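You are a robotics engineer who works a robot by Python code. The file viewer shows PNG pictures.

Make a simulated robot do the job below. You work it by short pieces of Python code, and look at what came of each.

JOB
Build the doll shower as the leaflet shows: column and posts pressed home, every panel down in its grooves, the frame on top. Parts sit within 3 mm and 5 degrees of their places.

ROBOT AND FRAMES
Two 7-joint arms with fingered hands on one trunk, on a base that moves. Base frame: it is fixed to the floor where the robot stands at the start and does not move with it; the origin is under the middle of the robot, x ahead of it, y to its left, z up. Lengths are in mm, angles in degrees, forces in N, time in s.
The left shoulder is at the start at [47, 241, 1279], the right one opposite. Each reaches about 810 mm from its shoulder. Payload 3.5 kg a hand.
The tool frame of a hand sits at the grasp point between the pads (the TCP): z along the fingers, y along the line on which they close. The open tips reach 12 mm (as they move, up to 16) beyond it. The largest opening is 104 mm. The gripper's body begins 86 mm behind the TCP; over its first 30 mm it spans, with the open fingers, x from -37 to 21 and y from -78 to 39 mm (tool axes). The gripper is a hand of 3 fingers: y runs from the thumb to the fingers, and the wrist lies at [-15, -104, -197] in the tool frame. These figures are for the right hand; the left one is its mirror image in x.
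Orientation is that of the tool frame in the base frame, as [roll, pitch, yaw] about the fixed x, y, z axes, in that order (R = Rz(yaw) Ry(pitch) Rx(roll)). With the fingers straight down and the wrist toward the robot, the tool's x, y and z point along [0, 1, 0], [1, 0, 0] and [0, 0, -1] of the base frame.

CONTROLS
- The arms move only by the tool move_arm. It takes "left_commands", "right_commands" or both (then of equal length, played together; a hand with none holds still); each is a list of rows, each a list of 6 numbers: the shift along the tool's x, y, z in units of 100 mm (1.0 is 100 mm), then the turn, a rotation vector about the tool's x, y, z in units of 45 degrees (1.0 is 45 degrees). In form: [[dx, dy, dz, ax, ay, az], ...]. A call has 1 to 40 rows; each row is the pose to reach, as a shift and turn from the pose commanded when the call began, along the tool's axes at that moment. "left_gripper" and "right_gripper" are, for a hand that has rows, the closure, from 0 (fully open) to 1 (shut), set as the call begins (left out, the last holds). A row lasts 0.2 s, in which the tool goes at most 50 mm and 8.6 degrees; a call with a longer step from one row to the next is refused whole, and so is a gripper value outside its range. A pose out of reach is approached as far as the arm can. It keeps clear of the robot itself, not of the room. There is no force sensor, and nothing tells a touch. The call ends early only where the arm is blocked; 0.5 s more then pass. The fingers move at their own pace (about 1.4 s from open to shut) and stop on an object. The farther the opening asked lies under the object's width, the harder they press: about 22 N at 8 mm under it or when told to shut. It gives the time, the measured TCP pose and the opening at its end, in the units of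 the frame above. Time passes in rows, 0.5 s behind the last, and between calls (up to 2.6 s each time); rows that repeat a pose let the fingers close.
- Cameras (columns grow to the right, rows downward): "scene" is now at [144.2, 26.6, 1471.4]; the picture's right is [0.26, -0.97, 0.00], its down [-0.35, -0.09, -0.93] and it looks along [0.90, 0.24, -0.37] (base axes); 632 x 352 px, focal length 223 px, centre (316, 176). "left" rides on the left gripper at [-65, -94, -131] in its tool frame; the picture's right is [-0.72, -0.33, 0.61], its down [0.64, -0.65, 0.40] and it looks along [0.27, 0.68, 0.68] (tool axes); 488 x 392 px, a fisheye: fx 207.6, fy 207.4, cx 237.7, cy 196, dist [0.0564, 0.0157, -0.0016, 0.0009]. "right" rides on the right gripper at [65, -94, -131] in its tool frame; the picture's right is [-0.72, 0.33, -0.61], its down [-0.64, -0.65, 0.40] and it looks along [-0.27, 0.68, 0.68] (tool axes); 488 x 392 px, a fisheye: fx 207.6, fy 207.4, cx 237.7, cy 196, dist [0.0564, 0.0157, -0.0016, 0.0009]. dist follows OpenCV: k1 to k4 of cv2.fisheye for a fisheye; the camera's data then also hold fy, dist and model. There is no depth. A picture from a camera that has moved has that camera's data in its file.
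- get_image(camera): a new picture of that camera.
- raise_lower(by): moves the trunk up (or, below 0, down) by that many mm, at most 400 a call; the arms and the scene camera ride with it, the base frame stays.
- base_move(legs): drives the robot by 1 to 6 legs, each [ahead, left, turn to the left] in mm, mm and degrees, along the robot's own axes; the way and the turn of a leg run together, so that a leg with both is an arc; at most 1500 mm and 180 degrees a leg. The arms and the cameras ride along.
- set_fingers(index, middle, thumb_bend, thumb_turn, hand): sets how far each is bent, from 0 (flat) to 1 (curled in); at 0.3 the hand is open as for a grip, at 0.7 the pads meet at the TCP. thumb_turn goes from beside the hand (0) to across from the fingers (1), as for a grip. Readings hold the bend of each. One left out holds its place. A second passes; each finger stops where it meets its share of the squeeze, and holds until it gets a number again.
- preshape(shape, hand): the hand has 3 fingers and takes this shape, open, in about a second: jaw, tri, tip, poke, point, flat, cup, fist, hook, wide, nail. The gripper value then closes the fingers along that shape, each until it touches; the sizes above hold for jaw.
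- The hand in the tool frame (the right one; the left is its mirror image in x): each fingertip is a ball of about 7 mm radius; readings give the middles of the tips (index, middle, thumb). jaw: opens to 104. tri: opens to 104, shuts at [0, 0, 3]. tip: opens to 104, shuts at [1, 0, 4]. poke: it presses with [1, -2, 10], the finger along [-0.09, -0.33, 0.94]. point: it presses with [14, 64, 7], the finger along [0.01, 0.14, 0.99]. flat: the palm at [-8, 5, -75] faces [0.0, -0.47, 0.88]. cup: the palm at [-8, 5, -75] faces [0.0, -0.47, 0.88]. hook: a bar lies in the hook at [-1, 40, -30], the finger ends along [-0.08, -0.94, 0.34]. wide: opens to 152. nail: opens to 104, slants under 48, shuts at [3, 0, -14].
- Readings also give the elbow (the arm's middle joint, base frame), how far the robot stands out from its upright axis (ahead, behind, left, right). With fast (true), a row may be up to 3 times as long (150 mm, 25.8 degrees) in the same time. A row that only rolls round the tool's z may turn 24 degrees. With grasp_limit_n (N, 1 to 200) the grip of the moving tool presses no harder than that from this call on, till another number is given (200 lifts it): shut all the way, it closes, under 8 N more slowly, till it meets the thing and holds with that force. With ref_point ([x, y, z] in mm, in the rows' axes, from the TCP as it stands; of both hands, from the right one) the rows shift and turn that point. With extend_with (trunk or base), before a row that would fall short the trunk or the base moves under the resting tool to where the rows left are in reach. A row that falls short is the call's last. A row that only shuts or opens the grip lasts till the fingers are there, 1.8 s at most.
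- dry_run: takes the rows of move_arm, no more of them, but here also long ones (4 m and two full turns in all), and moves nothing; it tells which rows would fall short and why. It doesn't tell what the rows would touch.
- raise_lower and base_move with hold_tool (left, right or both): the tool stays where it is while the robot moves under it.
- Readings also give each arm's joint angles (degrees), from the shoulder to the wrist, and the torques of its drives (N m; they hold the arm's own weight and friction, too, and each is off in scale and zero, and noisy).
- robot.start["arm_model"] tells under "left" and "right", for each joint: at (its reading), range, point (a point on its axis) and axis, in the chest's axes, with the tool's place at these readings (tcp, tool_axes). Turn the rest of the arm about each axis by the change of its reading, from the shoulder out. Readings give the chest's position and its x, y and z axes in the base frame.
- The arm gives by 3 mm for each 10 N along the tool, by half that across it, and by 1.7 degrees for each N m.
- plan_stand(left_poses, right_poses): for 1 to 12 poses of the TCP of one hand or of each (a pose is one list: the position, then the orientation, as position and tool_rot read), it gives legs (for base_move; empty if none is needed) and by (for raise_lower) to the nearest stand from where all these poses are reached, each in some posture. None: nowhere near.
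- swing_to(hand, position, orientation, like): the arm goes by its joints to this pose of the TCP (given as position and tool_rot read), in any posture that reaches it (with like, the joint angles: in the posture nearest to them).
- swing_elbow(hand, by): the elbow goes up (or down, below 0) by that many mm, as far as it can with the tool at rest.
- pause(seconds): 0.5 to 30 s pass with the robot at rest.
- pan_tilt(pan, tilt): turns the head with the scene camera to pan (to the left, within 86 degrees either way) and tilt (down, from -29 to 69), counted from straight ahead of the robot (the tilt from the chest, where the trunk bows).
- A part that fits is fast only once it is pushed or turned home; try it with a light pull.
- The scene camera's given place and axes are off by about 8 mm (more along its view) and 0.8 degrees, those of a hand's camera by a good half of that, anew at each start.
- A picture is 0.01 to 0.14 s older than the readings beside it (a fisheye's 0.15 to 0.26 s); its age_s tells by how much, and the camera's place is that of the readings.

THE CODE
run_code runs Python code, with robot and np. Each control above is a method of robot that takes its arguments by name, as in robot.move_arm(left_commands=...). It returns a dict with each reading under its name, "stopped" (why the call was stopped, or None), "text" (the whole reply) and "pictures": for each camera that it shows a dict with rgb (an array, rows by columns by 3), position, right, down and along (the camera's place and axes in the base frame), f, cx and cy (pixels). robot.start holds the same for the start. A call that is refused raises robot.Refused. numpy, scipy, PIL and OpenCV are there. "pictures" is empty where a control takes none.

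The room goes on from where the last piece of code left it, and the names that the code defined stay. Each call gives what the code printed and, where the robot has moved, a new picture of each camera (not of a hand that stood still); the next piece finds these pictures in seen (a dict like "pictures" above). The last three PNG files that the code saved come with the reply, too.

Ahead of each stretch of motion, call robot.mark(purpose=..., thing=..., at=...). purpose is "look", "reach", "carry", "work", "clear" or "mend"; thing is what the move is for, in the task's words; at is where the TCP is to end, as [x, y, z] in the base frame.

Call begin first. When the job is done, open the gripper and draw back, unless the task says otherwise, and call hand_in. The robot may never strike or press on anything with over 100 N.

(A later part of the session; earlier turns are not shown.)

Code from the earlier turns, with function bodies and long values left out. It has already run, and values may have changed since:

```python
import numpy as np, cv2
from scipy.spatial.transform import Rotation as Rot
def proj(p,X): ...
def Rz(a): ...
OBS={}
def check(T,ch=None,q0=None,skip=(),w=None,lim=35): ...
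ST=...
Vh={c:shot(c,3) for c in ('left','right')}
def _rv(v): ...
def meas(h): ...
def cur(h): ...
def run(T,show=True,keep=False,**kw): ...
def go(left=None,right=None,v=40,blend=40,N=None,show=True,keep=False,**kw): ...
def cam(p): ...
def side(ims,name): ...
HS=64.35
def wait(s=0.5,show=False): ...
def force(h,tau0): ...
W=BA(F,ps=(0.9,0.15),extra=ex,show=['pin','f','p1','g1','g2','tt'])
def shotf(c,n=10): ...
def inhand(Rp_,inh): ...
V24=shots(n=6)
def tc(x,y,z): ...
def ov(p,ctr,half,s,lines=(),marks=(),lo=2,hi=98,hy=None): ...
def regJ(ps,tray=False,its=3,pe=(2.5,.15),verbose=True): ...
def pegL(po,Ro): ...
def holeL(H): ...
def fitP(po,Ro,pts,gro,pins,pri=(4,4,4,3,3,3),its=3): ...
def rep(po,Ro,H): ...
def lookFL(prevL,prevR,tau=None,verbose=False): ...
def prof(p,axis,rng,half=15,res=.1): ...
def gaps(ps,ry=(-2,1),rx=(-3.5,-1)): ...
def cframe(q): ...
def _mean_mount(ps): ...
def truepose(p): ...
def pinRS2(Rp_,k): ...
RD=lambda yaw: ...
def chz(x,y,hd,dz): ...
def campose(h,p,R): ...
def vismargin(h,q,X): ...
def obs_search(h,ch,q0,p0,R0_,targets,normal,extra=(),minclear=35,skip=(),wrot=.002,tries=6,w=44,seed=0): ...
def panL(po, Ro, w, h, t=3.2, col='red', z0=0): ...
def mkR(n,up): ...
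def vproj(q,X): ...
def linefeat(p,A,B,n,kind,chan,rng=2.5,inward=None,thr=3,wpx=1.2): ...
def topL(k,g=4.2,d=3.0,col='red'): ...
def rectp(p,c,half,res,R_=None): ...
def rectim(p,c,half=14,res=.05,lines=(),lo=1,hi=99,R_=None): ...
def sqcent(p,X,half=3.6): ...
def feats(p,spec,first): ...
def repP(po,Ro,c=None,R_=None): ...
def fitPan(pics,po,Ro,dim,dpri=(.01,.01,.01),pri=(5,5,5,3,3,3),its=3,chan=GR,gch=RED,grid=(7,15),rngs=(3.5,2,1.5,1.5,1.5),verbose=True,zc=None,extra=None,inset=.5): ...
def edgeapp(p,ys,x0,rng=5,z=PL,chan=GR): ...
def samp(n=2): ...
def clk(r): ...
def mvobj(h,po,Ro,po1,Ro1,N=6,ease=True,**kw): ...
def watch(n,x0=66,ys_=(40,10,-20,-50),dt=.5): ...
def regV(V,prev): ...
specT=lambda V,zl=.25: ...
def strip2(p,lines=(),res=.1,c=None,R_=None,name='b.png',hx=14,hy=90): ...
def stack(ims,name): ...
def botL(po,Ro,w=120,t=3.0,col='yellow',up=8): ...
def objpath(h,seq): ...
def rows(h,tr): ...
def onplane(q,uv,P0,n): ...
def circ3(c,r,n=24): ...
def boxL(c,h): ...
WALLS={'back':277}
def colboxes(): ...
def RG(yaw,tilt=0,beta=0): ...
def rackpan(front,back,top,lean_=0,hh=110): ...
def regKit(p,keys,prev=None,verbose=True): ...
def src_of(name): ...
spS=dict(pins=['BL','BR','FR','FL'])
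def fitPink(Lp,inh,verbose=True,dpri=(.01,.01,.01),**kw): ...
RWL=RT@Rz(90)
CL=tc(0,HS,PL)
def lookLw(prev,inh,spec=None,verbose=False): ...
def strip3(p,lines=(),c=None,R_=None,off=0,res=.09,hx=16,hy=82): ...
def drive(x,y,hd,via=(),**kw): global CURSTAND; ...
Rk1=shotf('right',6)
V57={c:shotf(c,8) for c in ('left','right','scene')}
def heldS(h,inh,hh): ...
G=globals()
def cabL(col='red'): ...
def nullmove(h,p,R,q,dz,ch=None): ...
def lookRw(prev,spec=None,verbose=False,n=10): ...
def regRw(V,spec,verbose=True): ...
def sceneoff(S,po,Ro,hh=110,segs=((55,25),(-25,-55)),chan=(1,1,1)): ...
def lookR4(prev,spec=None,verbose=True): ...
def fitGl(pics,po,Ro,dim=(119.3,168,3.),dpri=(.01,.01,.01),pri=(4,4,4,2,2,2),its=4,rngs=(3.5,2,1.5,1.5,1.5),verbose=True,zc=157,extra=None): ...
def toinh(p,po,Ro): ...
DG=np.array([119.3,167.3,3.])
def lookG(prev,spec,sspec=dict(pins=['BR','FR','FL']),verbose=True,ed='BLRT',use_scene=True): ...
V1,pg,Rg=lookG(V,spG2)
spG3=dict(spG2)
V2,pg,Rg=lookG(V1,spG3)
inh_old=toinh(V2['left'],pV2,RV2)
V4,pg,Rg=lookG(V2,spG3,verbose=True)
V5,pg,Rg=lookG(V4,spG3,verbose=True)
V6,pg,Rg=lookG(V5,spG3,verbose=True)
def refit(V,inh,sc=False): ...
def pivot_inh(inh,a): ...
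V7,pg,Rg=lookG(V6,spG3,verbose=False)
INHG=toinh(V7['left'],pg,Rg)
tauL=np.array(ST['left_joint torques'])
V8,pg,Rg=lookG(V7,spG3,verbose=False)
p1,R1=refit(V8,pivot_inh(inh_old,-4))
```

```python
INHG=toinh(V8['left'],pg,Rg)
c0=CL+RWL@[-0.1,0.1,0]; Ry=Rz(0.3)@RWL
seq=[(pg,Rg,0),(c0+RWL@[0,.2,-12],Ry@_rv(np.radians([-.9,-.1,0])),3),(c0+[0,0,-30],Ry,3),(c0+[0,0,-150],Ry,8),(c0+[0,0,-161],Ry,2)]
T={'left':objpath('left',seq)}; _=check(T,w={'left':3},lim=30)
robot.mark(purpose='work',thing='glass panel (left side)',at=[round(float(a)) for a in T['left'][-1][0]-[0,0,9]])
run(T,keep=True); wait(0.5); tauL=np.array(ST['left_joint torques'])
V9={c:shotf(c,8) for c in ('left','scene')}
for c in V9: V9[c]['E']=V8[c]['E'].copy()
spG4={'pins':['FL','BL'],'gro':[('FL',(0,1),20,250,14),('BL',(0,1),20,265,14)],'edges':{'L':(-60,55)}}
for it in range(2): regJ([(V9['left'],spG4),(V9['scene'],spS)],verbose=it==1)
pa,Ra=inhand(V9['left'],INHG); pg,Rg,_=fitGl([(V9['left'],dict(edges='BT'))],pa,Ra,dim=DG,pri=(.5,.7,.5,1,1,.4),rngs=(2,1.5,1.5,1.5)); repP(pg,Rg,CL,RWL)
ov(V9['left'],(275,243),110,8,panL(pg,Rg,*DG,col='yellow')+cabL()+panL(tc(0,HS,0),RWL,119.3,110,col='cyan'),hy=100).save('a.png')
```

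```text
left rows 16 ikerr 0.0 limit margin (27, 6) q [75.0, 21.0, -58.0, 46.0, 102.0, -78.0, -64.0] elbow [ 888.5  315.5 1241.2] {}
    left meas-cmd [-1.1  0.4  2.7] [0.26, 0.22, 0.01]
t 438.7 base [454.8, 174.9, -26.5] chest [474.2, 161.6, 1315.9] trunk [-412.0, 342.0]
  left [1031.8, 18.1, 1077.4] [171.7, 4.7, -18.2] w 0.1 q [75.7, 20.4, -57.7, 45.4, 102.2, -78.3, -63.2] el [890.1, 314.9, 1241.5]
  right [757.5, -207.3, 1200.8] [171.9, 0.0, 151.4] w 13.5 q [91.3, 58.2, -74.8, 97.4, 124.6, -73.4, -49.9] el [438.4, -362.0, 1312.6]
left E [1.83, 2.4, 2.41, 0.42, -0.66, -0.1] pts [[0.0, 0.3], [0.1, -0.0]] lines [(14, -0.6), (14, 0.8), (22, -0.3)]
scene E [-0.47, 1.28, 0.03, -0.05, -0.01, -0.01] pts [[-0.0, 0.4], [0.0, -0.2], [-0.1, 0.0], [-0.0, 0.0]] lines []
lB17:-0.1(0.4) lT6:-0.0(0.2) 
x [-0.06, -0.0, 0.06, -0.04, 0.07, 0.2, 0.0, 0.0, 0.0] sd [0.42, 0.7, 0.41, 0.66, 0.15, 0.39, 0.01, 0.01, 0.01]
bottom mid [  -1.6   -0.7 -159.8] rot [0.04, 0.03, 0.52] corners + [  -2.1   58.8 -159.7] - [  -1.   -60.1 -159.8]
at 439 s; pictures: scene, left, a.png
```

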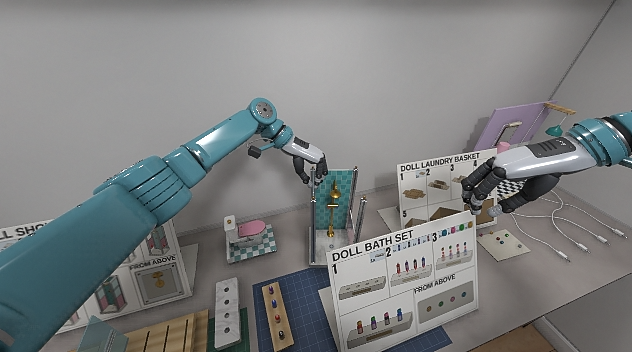

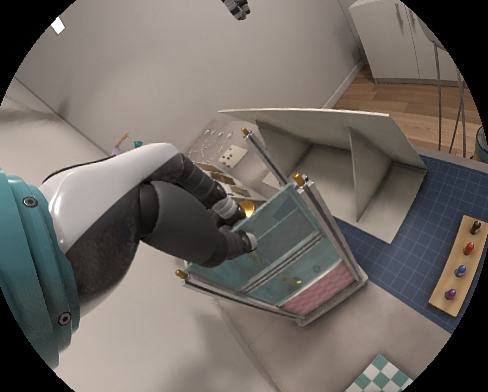

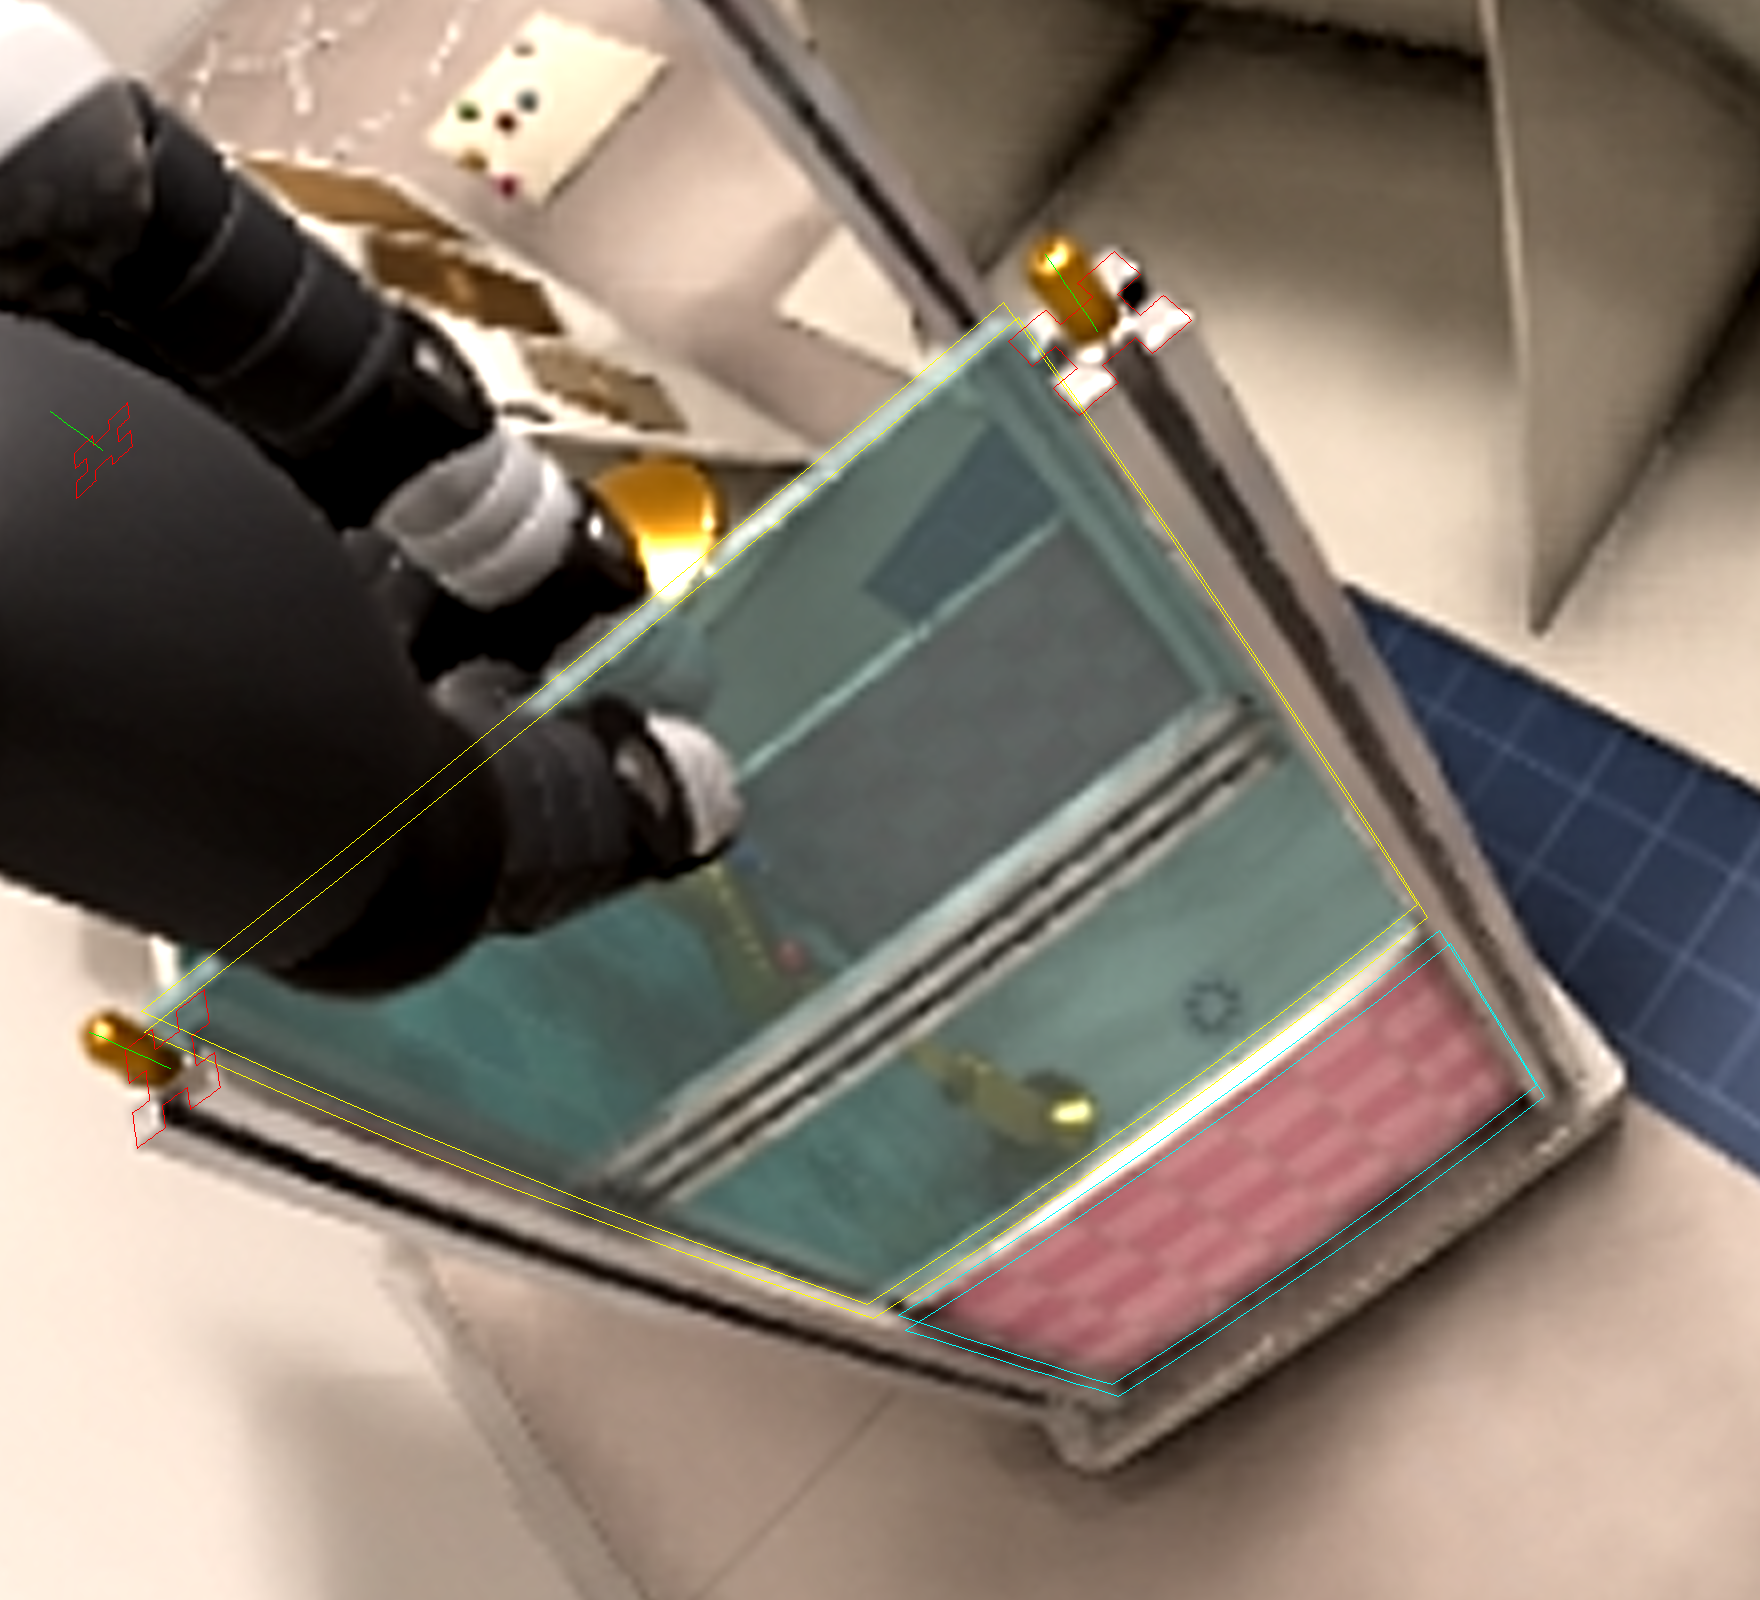

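```python
m0=meas('left'); p,R=cur('left')
go(left=[(p+[0,0,-12.3],R)],N=4,keep=True,show=False)
wait(0.5); print('dz',meas('left')[0]-m0[0],'F',force('left',tauL))
V10={c:shotf(c,8) for c in ('left','scene')}
for c in V10: V10[c]['E']=V9[c]['E'].copy()
for it in range(2): regJ([(V10['left'],spG4),(V10['scene'],spS)],verbose=it==1)
pa,Ra=inhand(V10['left'],INHG); repP(pa,Ra,CL,RWL); pg,Rg,_=fitGl([(V10['left'],dict(edges='BT'))],pa,Ra,dim=DG,pri=(.5,.7,.5,1,1,.4),rngs=(2,1.5,1.5,1.5)); repP(pg,Rg,CL,RWL)
ov(V10['left'],(275,243),110,8,hy=100).save('a.png')
```

```text
dz [  0.1   0.2 -10.8] F [ 0.6 -0.6 -5.3]
left E [0.9, 3.91, 2.46, 0.43, -0.79, -0.1] pts [[0.0, 0.4], [0.1, -0.0]] lines [(14, -0.6), (14, 0.8), (22, -0.2)]
scene E [-0.51, 0.69, -0.51, -0.01, -0.02, 0.02] pts [[-0.2, -0.7], [0.1, 0.1], [0.0, 0.2], [0.0, 0.2]] lines []
bottom mid [  -2.1   -1.1 -170. ] rot [-0.11, 0.27, 0.27] corners + [  -2.4   58.4 -170.2] - [  -1.9  -60.6 -169.9]
lB20:0.0(0.1) lT7:0.0(0.1) 
x [-0.37, -0.0, 0.42, 0.17, -0.04, -0.07, 0.0, 0.0, 0.0] sd [0.56, 0.7, 0.55, 0.63, 0.17, 0.34, 0.01, 0.01, 0.01]
bottom mid [  -2.4   -0.7 -169.6] rot [0.05, 0.23, 0.2] corners + [  -2.6   58.8 -169.6] - [  -2.2  -60.2 -169.7]
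at 441 s; pictures: scene, left, a.png
```

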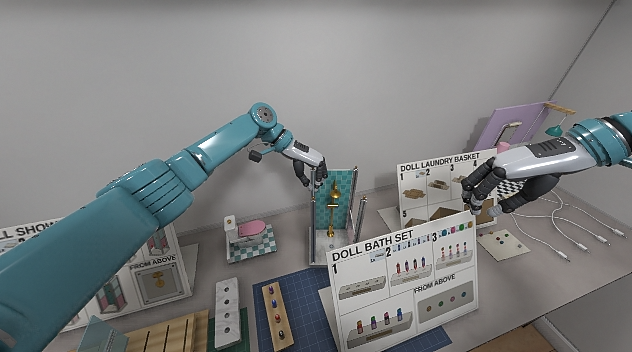

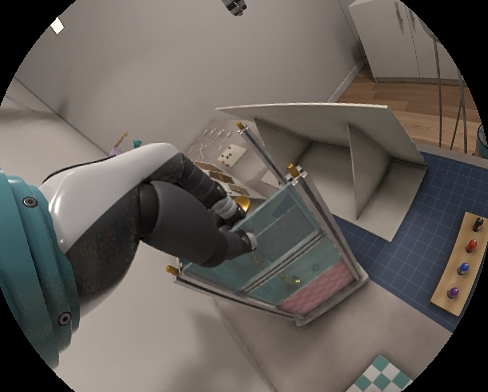

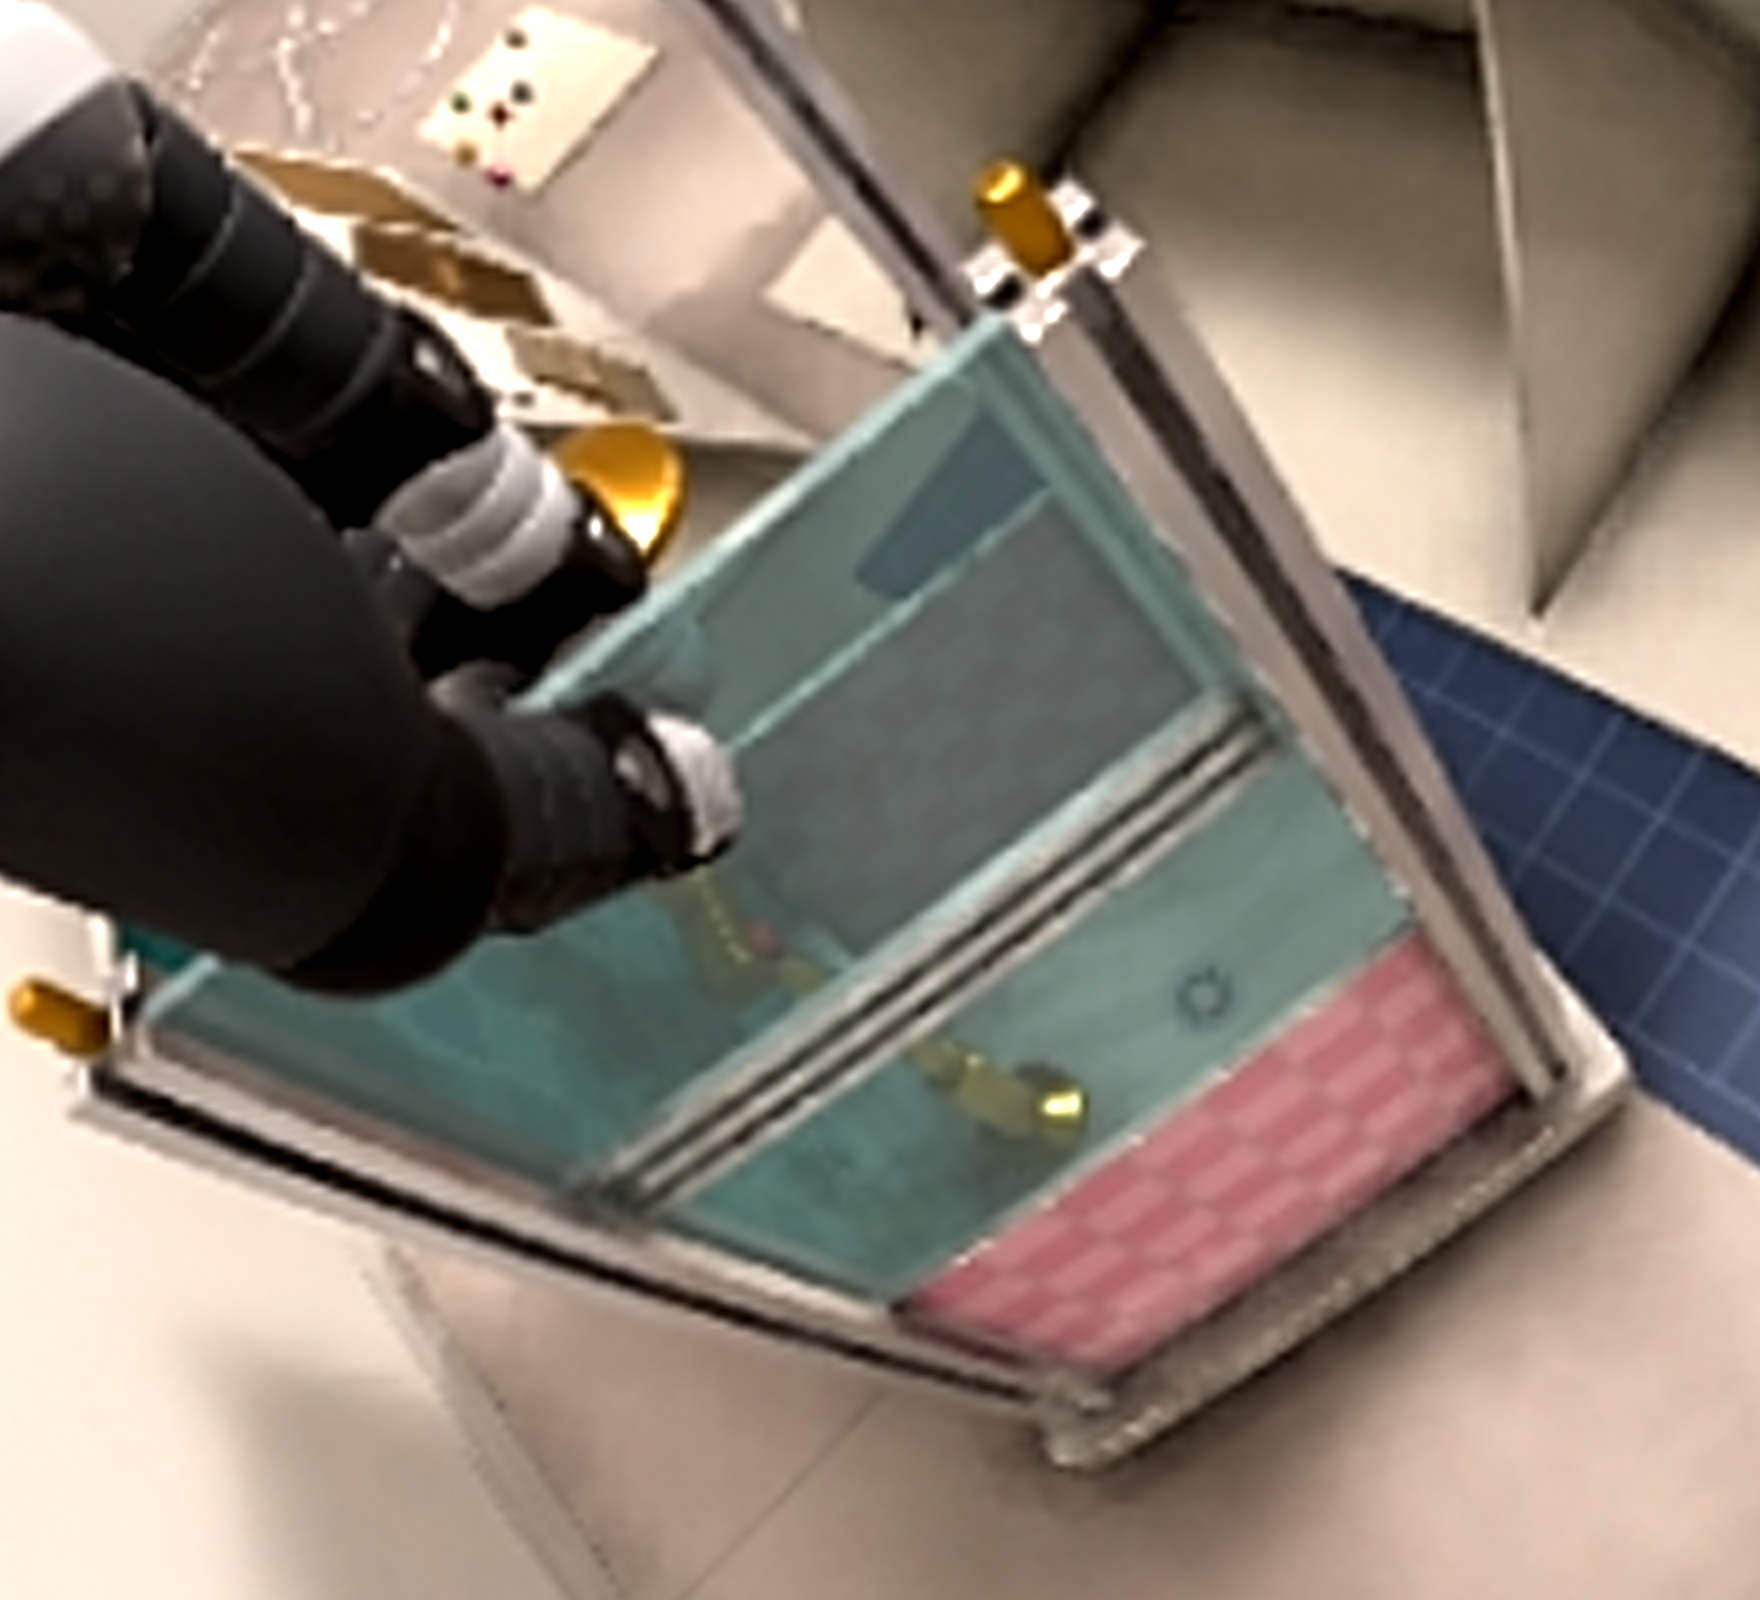

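```python
WALLS['left']=277; colboxes()
FC=np.mean([W[k] for k in ('fBL','fBR','fFR','fFL')],0); print(FC,[W[k] for k in ('fBL','fBR','fFR','fFL')])
allp={}
def walk(n,v,d=0):
    if isinstance(v,dict):
        if 'rgb' in v and 'cam' in v: allp.setdefault(id(v['rgb']),(n,v))
        elif d<2:
            for k,x in v.items(): walk('%s[%r]'%(n,k),x,d+1)
    elif isinstance(v,(list,tuple)) and d<2 and len(v)<40:
        for k,x in enumerate(v): walk('%s[%d]'%(n,k),x,d+1)
for n,v in list(G.items()):
    if n not in ('G','allp'): walk(n,v)
cands=[]
for n,p in allp.values():
    try:
        q=cam(p); d=np.linalg.norm(q['position']-FC); uv=proj(q,FC)
        if p['cam']!='scene': m=min(vismargin(p['cam'],q,W[k]) for k in ('fBL','fBR','fFR','fFL'))
        else: m=min(uv[0],uv[1],632-uv[0],352-uv[1])
        if m>-5 and (FC-q['position'])@q['along']>0: cands.append((round(d),n,p['cam'],round(m),np.round(q['position']).tolist(),p.get('stand')))
    except Exception as e: pass
for c in sorted(cands)[:25]: print(c)
```

```text
[732.9 681.4 808.8] [array([794. , 748.1, 808.5]), array([799.9, 620.1, 808.7]), array([671.3, 614.7, 808.9]), array([666.4, 742.6, 809.2])]
(368, 'Rk1', 'right', 19, [761.0, 368.0, 999.0], 16)
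(390, "V57['right']", 'right', 28, [761.0, 367.0, 1037.0], 16)
(441, "V56['right']", 'right', 34, [767.0, 363.0, 1112.0], 16)
(474, "Vh['left']", 'left', 57, [634.0, 726.0, 1270.0], 2)
(504, "K1['left']", 'left', 6, [791.0, 816.0, 1291.0], 4)
(505, "K4['left']", 'left', 6, [792.0, 817.0, 1292.0], 4)
(506, "K2['left']", 'left', 6, [792.0, 816.0, 1293.0], 4)
(506, "K3['left']", 'left', 6, [792.0, 816.0, 1293.0], 4)
(521, "V21['left']", 'left', 0, [785.0, 871.0, 1292.0], 6)
(521, "V22['left']", 'left', 0, [785.0, 871.0, 1291.0], 6)
(522, "V20['left']", 'left', 0, [785.0, 871.0, 1292.0], 6)
(522, "Vc['left']", 'left', 1, [784.0, 873.0, 1292.0], 6)
(529, "V56['left']", 'left', 43, [845.0, 812.0, 1309.0], 16)
(529, "V57['left']", 'left', 43, [845.0, 812.0, 1309.0], 16)
(531, 'Rt1_', 'right', 35, [770.0, 306.0, 1183.0], 12)
(531, 'Rt2_', 'right', 35, [770.0, 306.0, 1183.0], 12)
(566, "Vt3['right']", 'right', 36, [767.0, 305.0, 1229.0], 12)
(616, "V35['right']", 'right', 36, [762.0, 310.0, 1300.0], 12)
(618, "Vh['right']", 'right', 1, [627.0, 333.0, 1309.0], 2)
(674, "V24['scene']", 'scene', 10, [559.0, 680.0, 1460.0], 8)
(674, "V25['scene']", 'scene', 10, [559.0, 680.0, 1460.0], 8)
(723, "V46['scene']", 'scene', 26, [563.0, 462.0, 1477.0], 14)
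(734, 'Sg1', 'scene', 15, [547.0, 607.0, 1515.0], 10)
(734, "V31['scene']", 'scene', 15, [547.0, 608.0, 1515.0], 10)
(745, 'Sk1', 'scene', 31, [566.0, 394.0, 1475.0], 16)
at 441 s; pictures: none, as the robot has not moved
```

```python
side([ov(Vh['left'],FC,55,9),ov(V57['left'],FC,50,10)],'a.png')
side([ov(V24['scene'],FC,50,10,hy=35),ov(Rk1,FC,60,8,hy=50)],'b.png')
lc=OBS['leafShower'][0]
best=sorted([(np.linalg.norm(cam(p)['position']-lc),n) for n,p in allp.values() if p['cam']=='scene'])[:3]; print(best)
ov(eval(best[0][1]),lc,95,10,hy=70).save('c.png')
```

```text
[(np.float64(722.6162609945366), "V24['scene']"), (np.float64(722.9158427982502), "V25['scene']"), (np.float64(748.0104885988924), "V46['scene']")]
at 441 s; pictures: a.png, b.png, c.png
```

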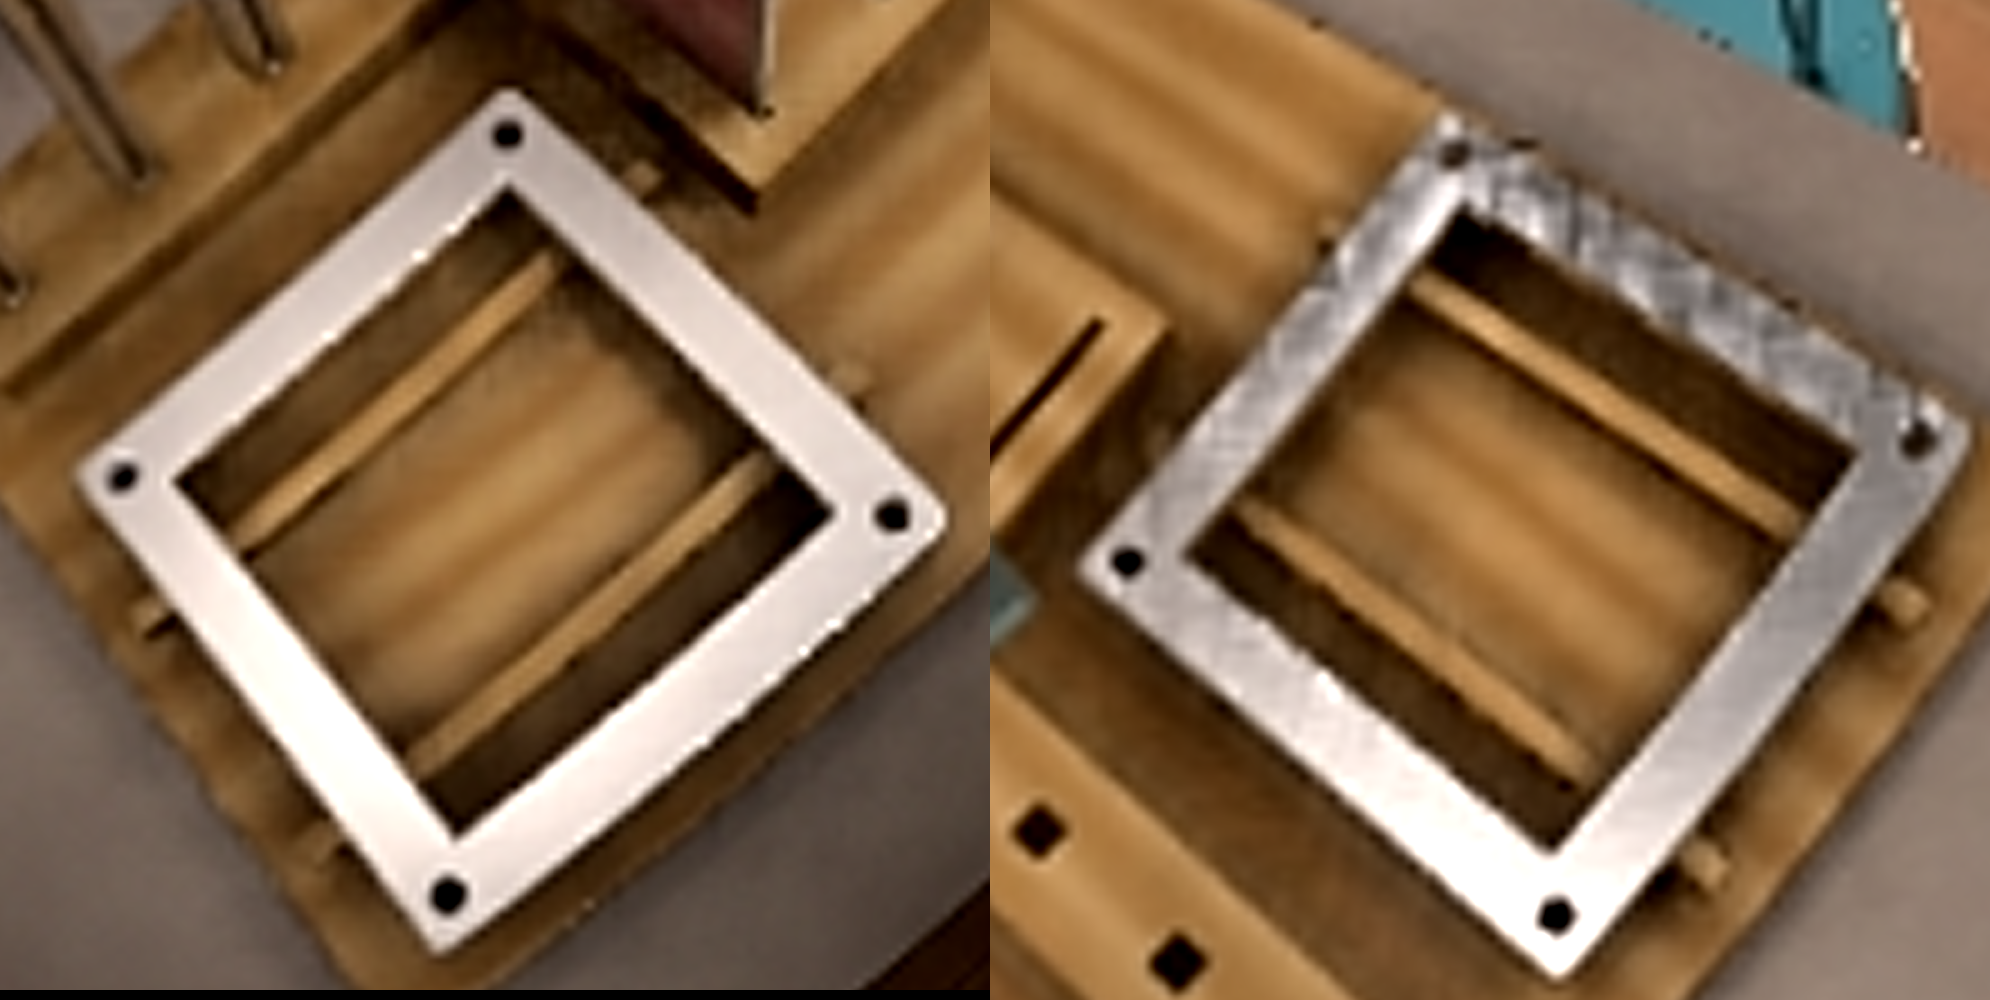

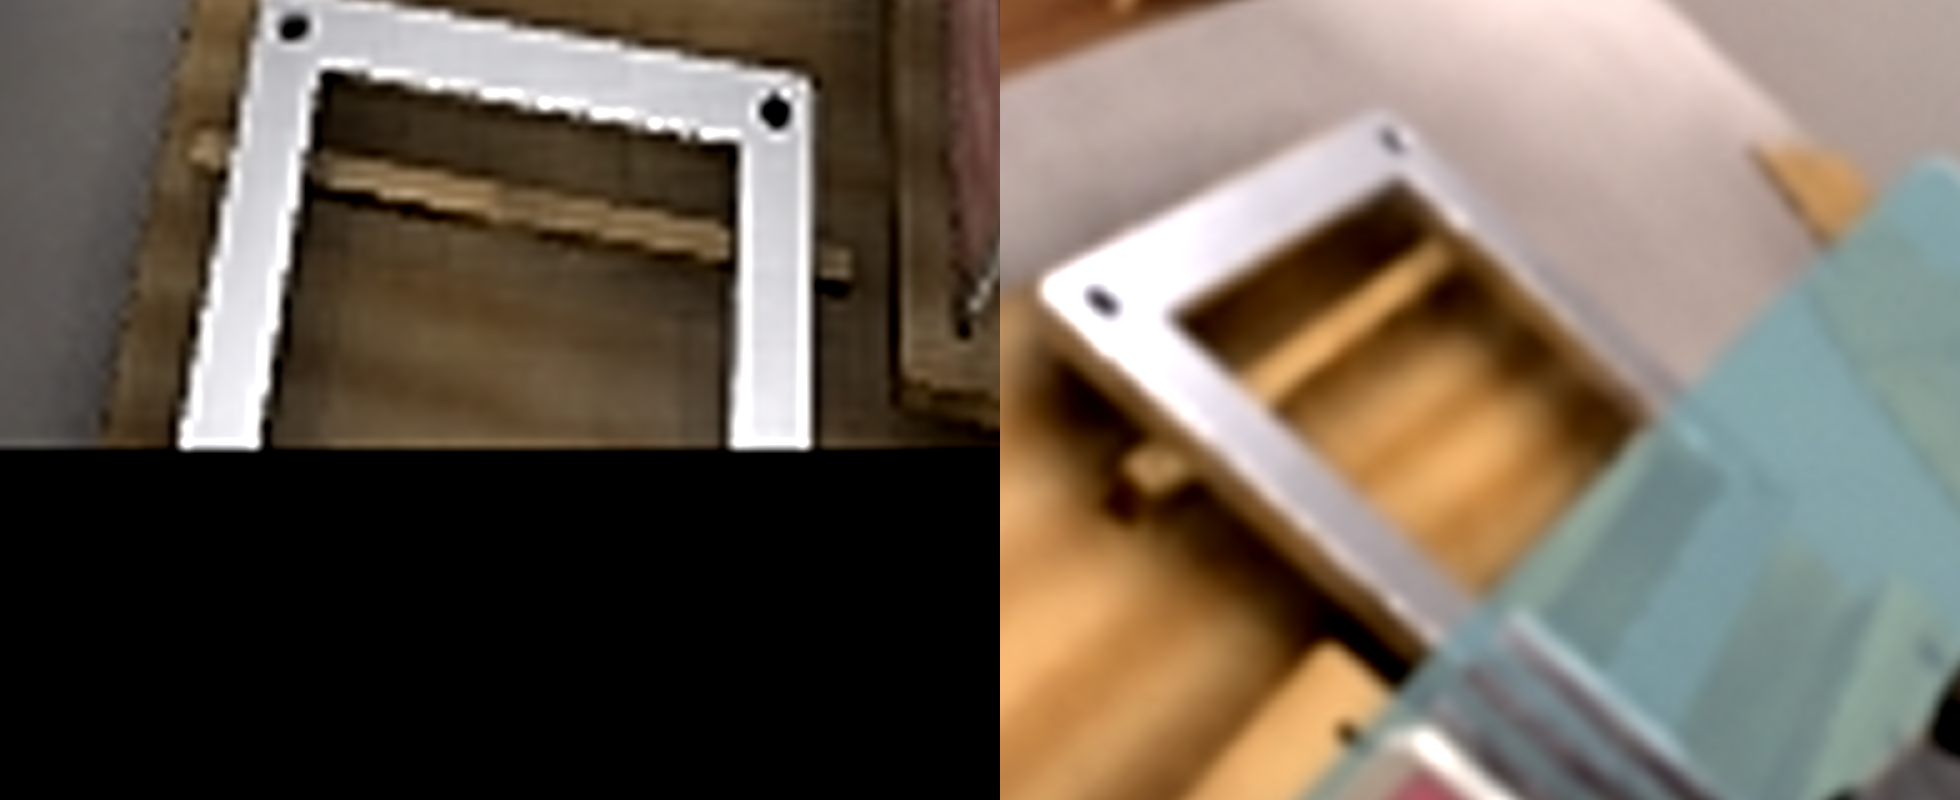

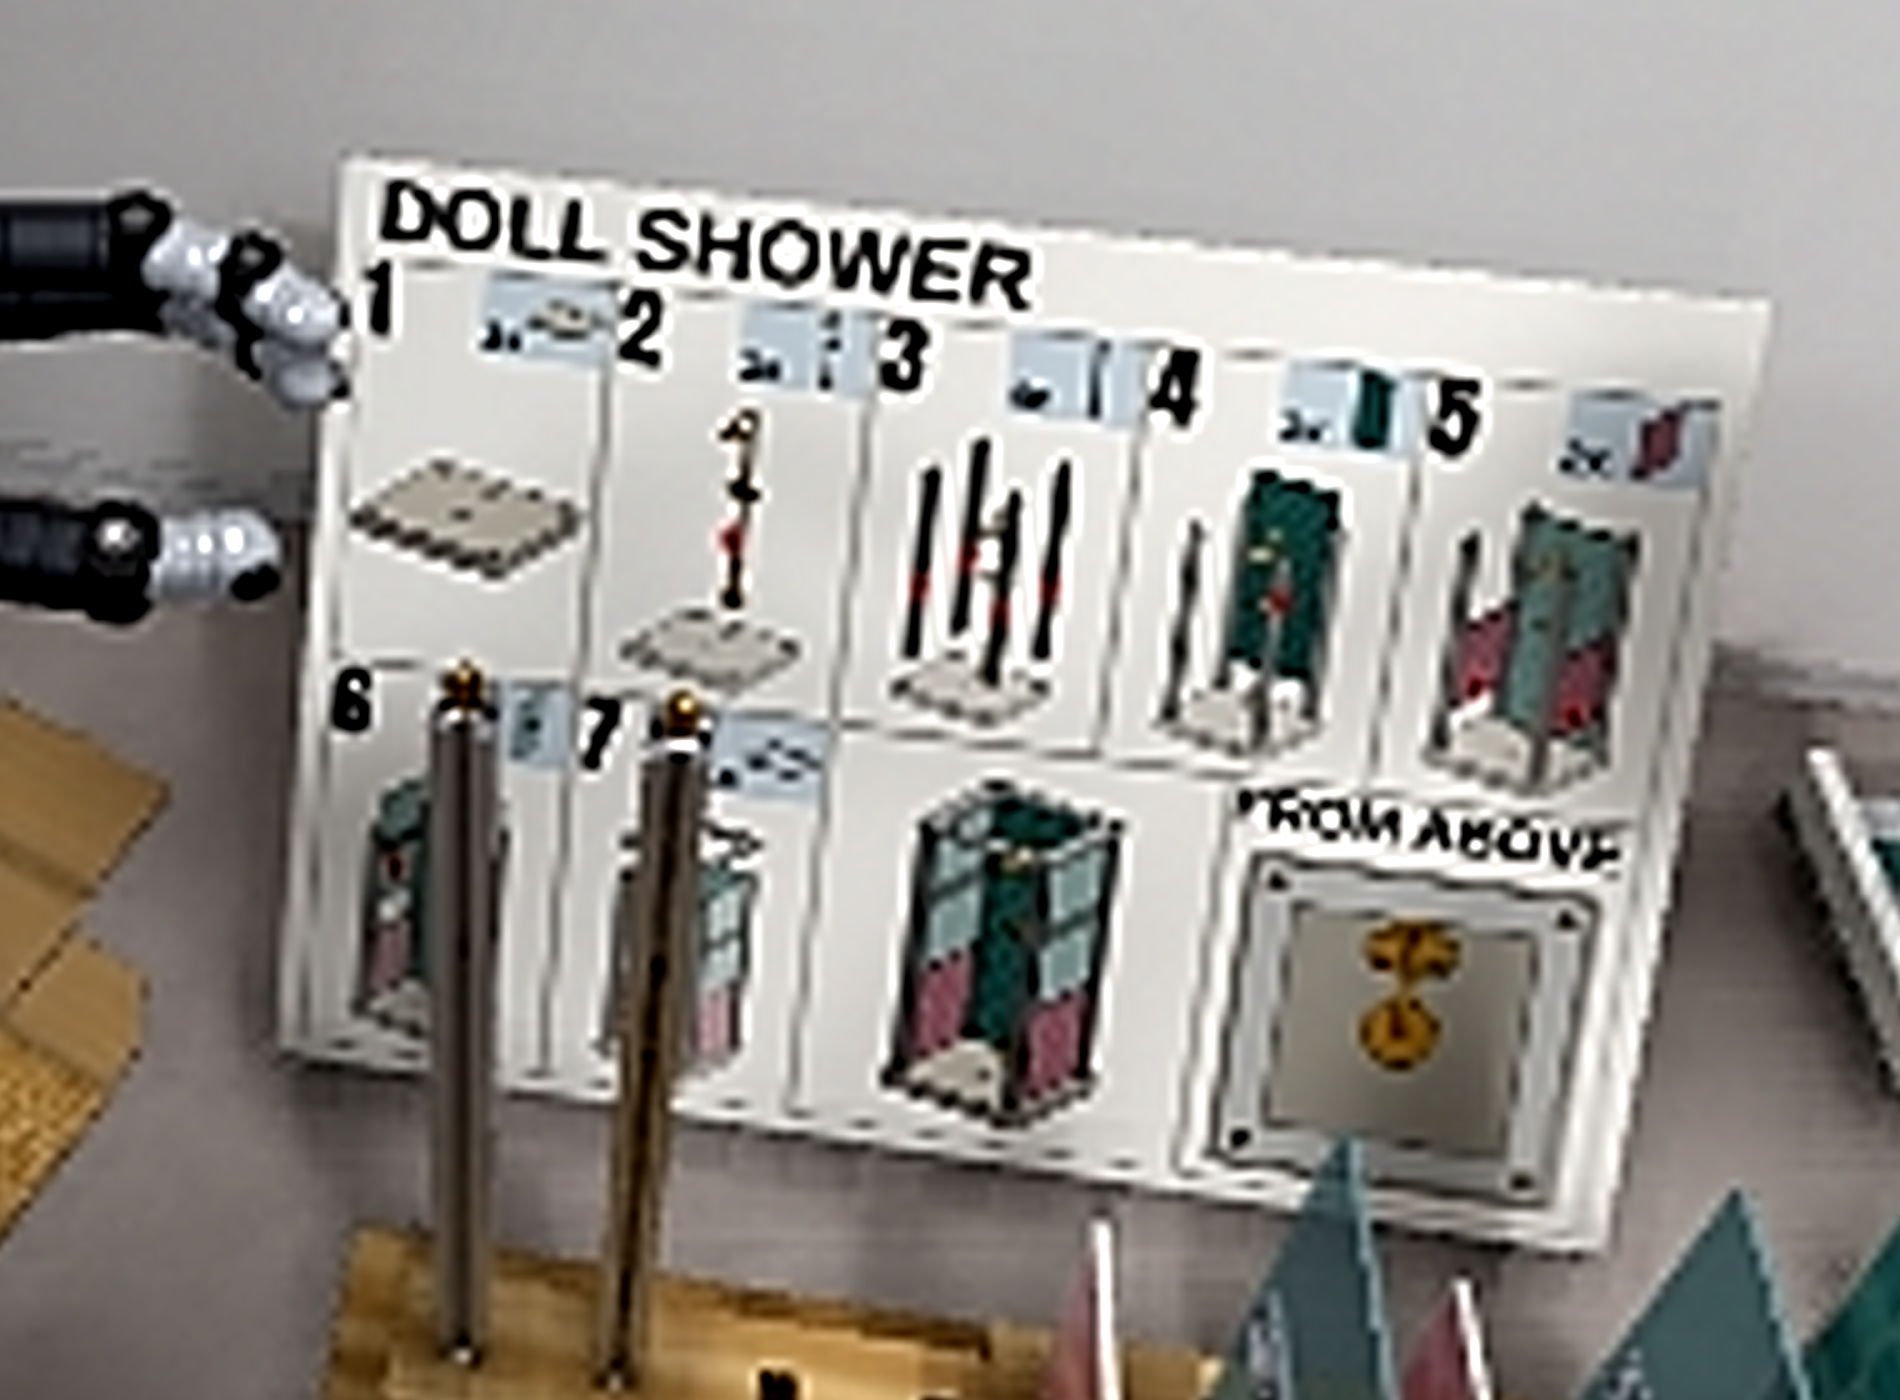

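```python
def frameL(c,R_,ho=74.5,hi=54.5,t=10,col='red',hr=3.4):
    L=[]
    for h in (ho,hi):
        for z in (0,-t): L.append(([c+R_@[sx*h,sy*h,z] for sx,sy in ((1,1),(-1,1),(-1,-1),(1,-1),(1,1))],col if z==0 else 'cyan'))
    for sx in (-1,1):
        for sy in (-1,1): L.append(([c+R_@[sx*HS+hr*np.cos(a),sy*HS+hr*np.sin(a),0] for a in np.linspace(0,2*np.pi,13)],col))
    return L
RF=Rz(2.4)
a=rectim(Vh['left'],FC,95,.2,frameL(FC,RF,t=0),R_=RF); b=rectim(V57['left'],FC,95,.2,frameL(FC,RF,t=0),R_=RF); side([a,b],'a.png')
side([ov(Rk1,W['fFR']+[20,30,0],40,12,frameL(FC,RF)),ov(Rk1,W['fFR']+[20,30,0],40,12)],'b.png')
```

```text
at 441 s; pictures: a.png, b.png
```

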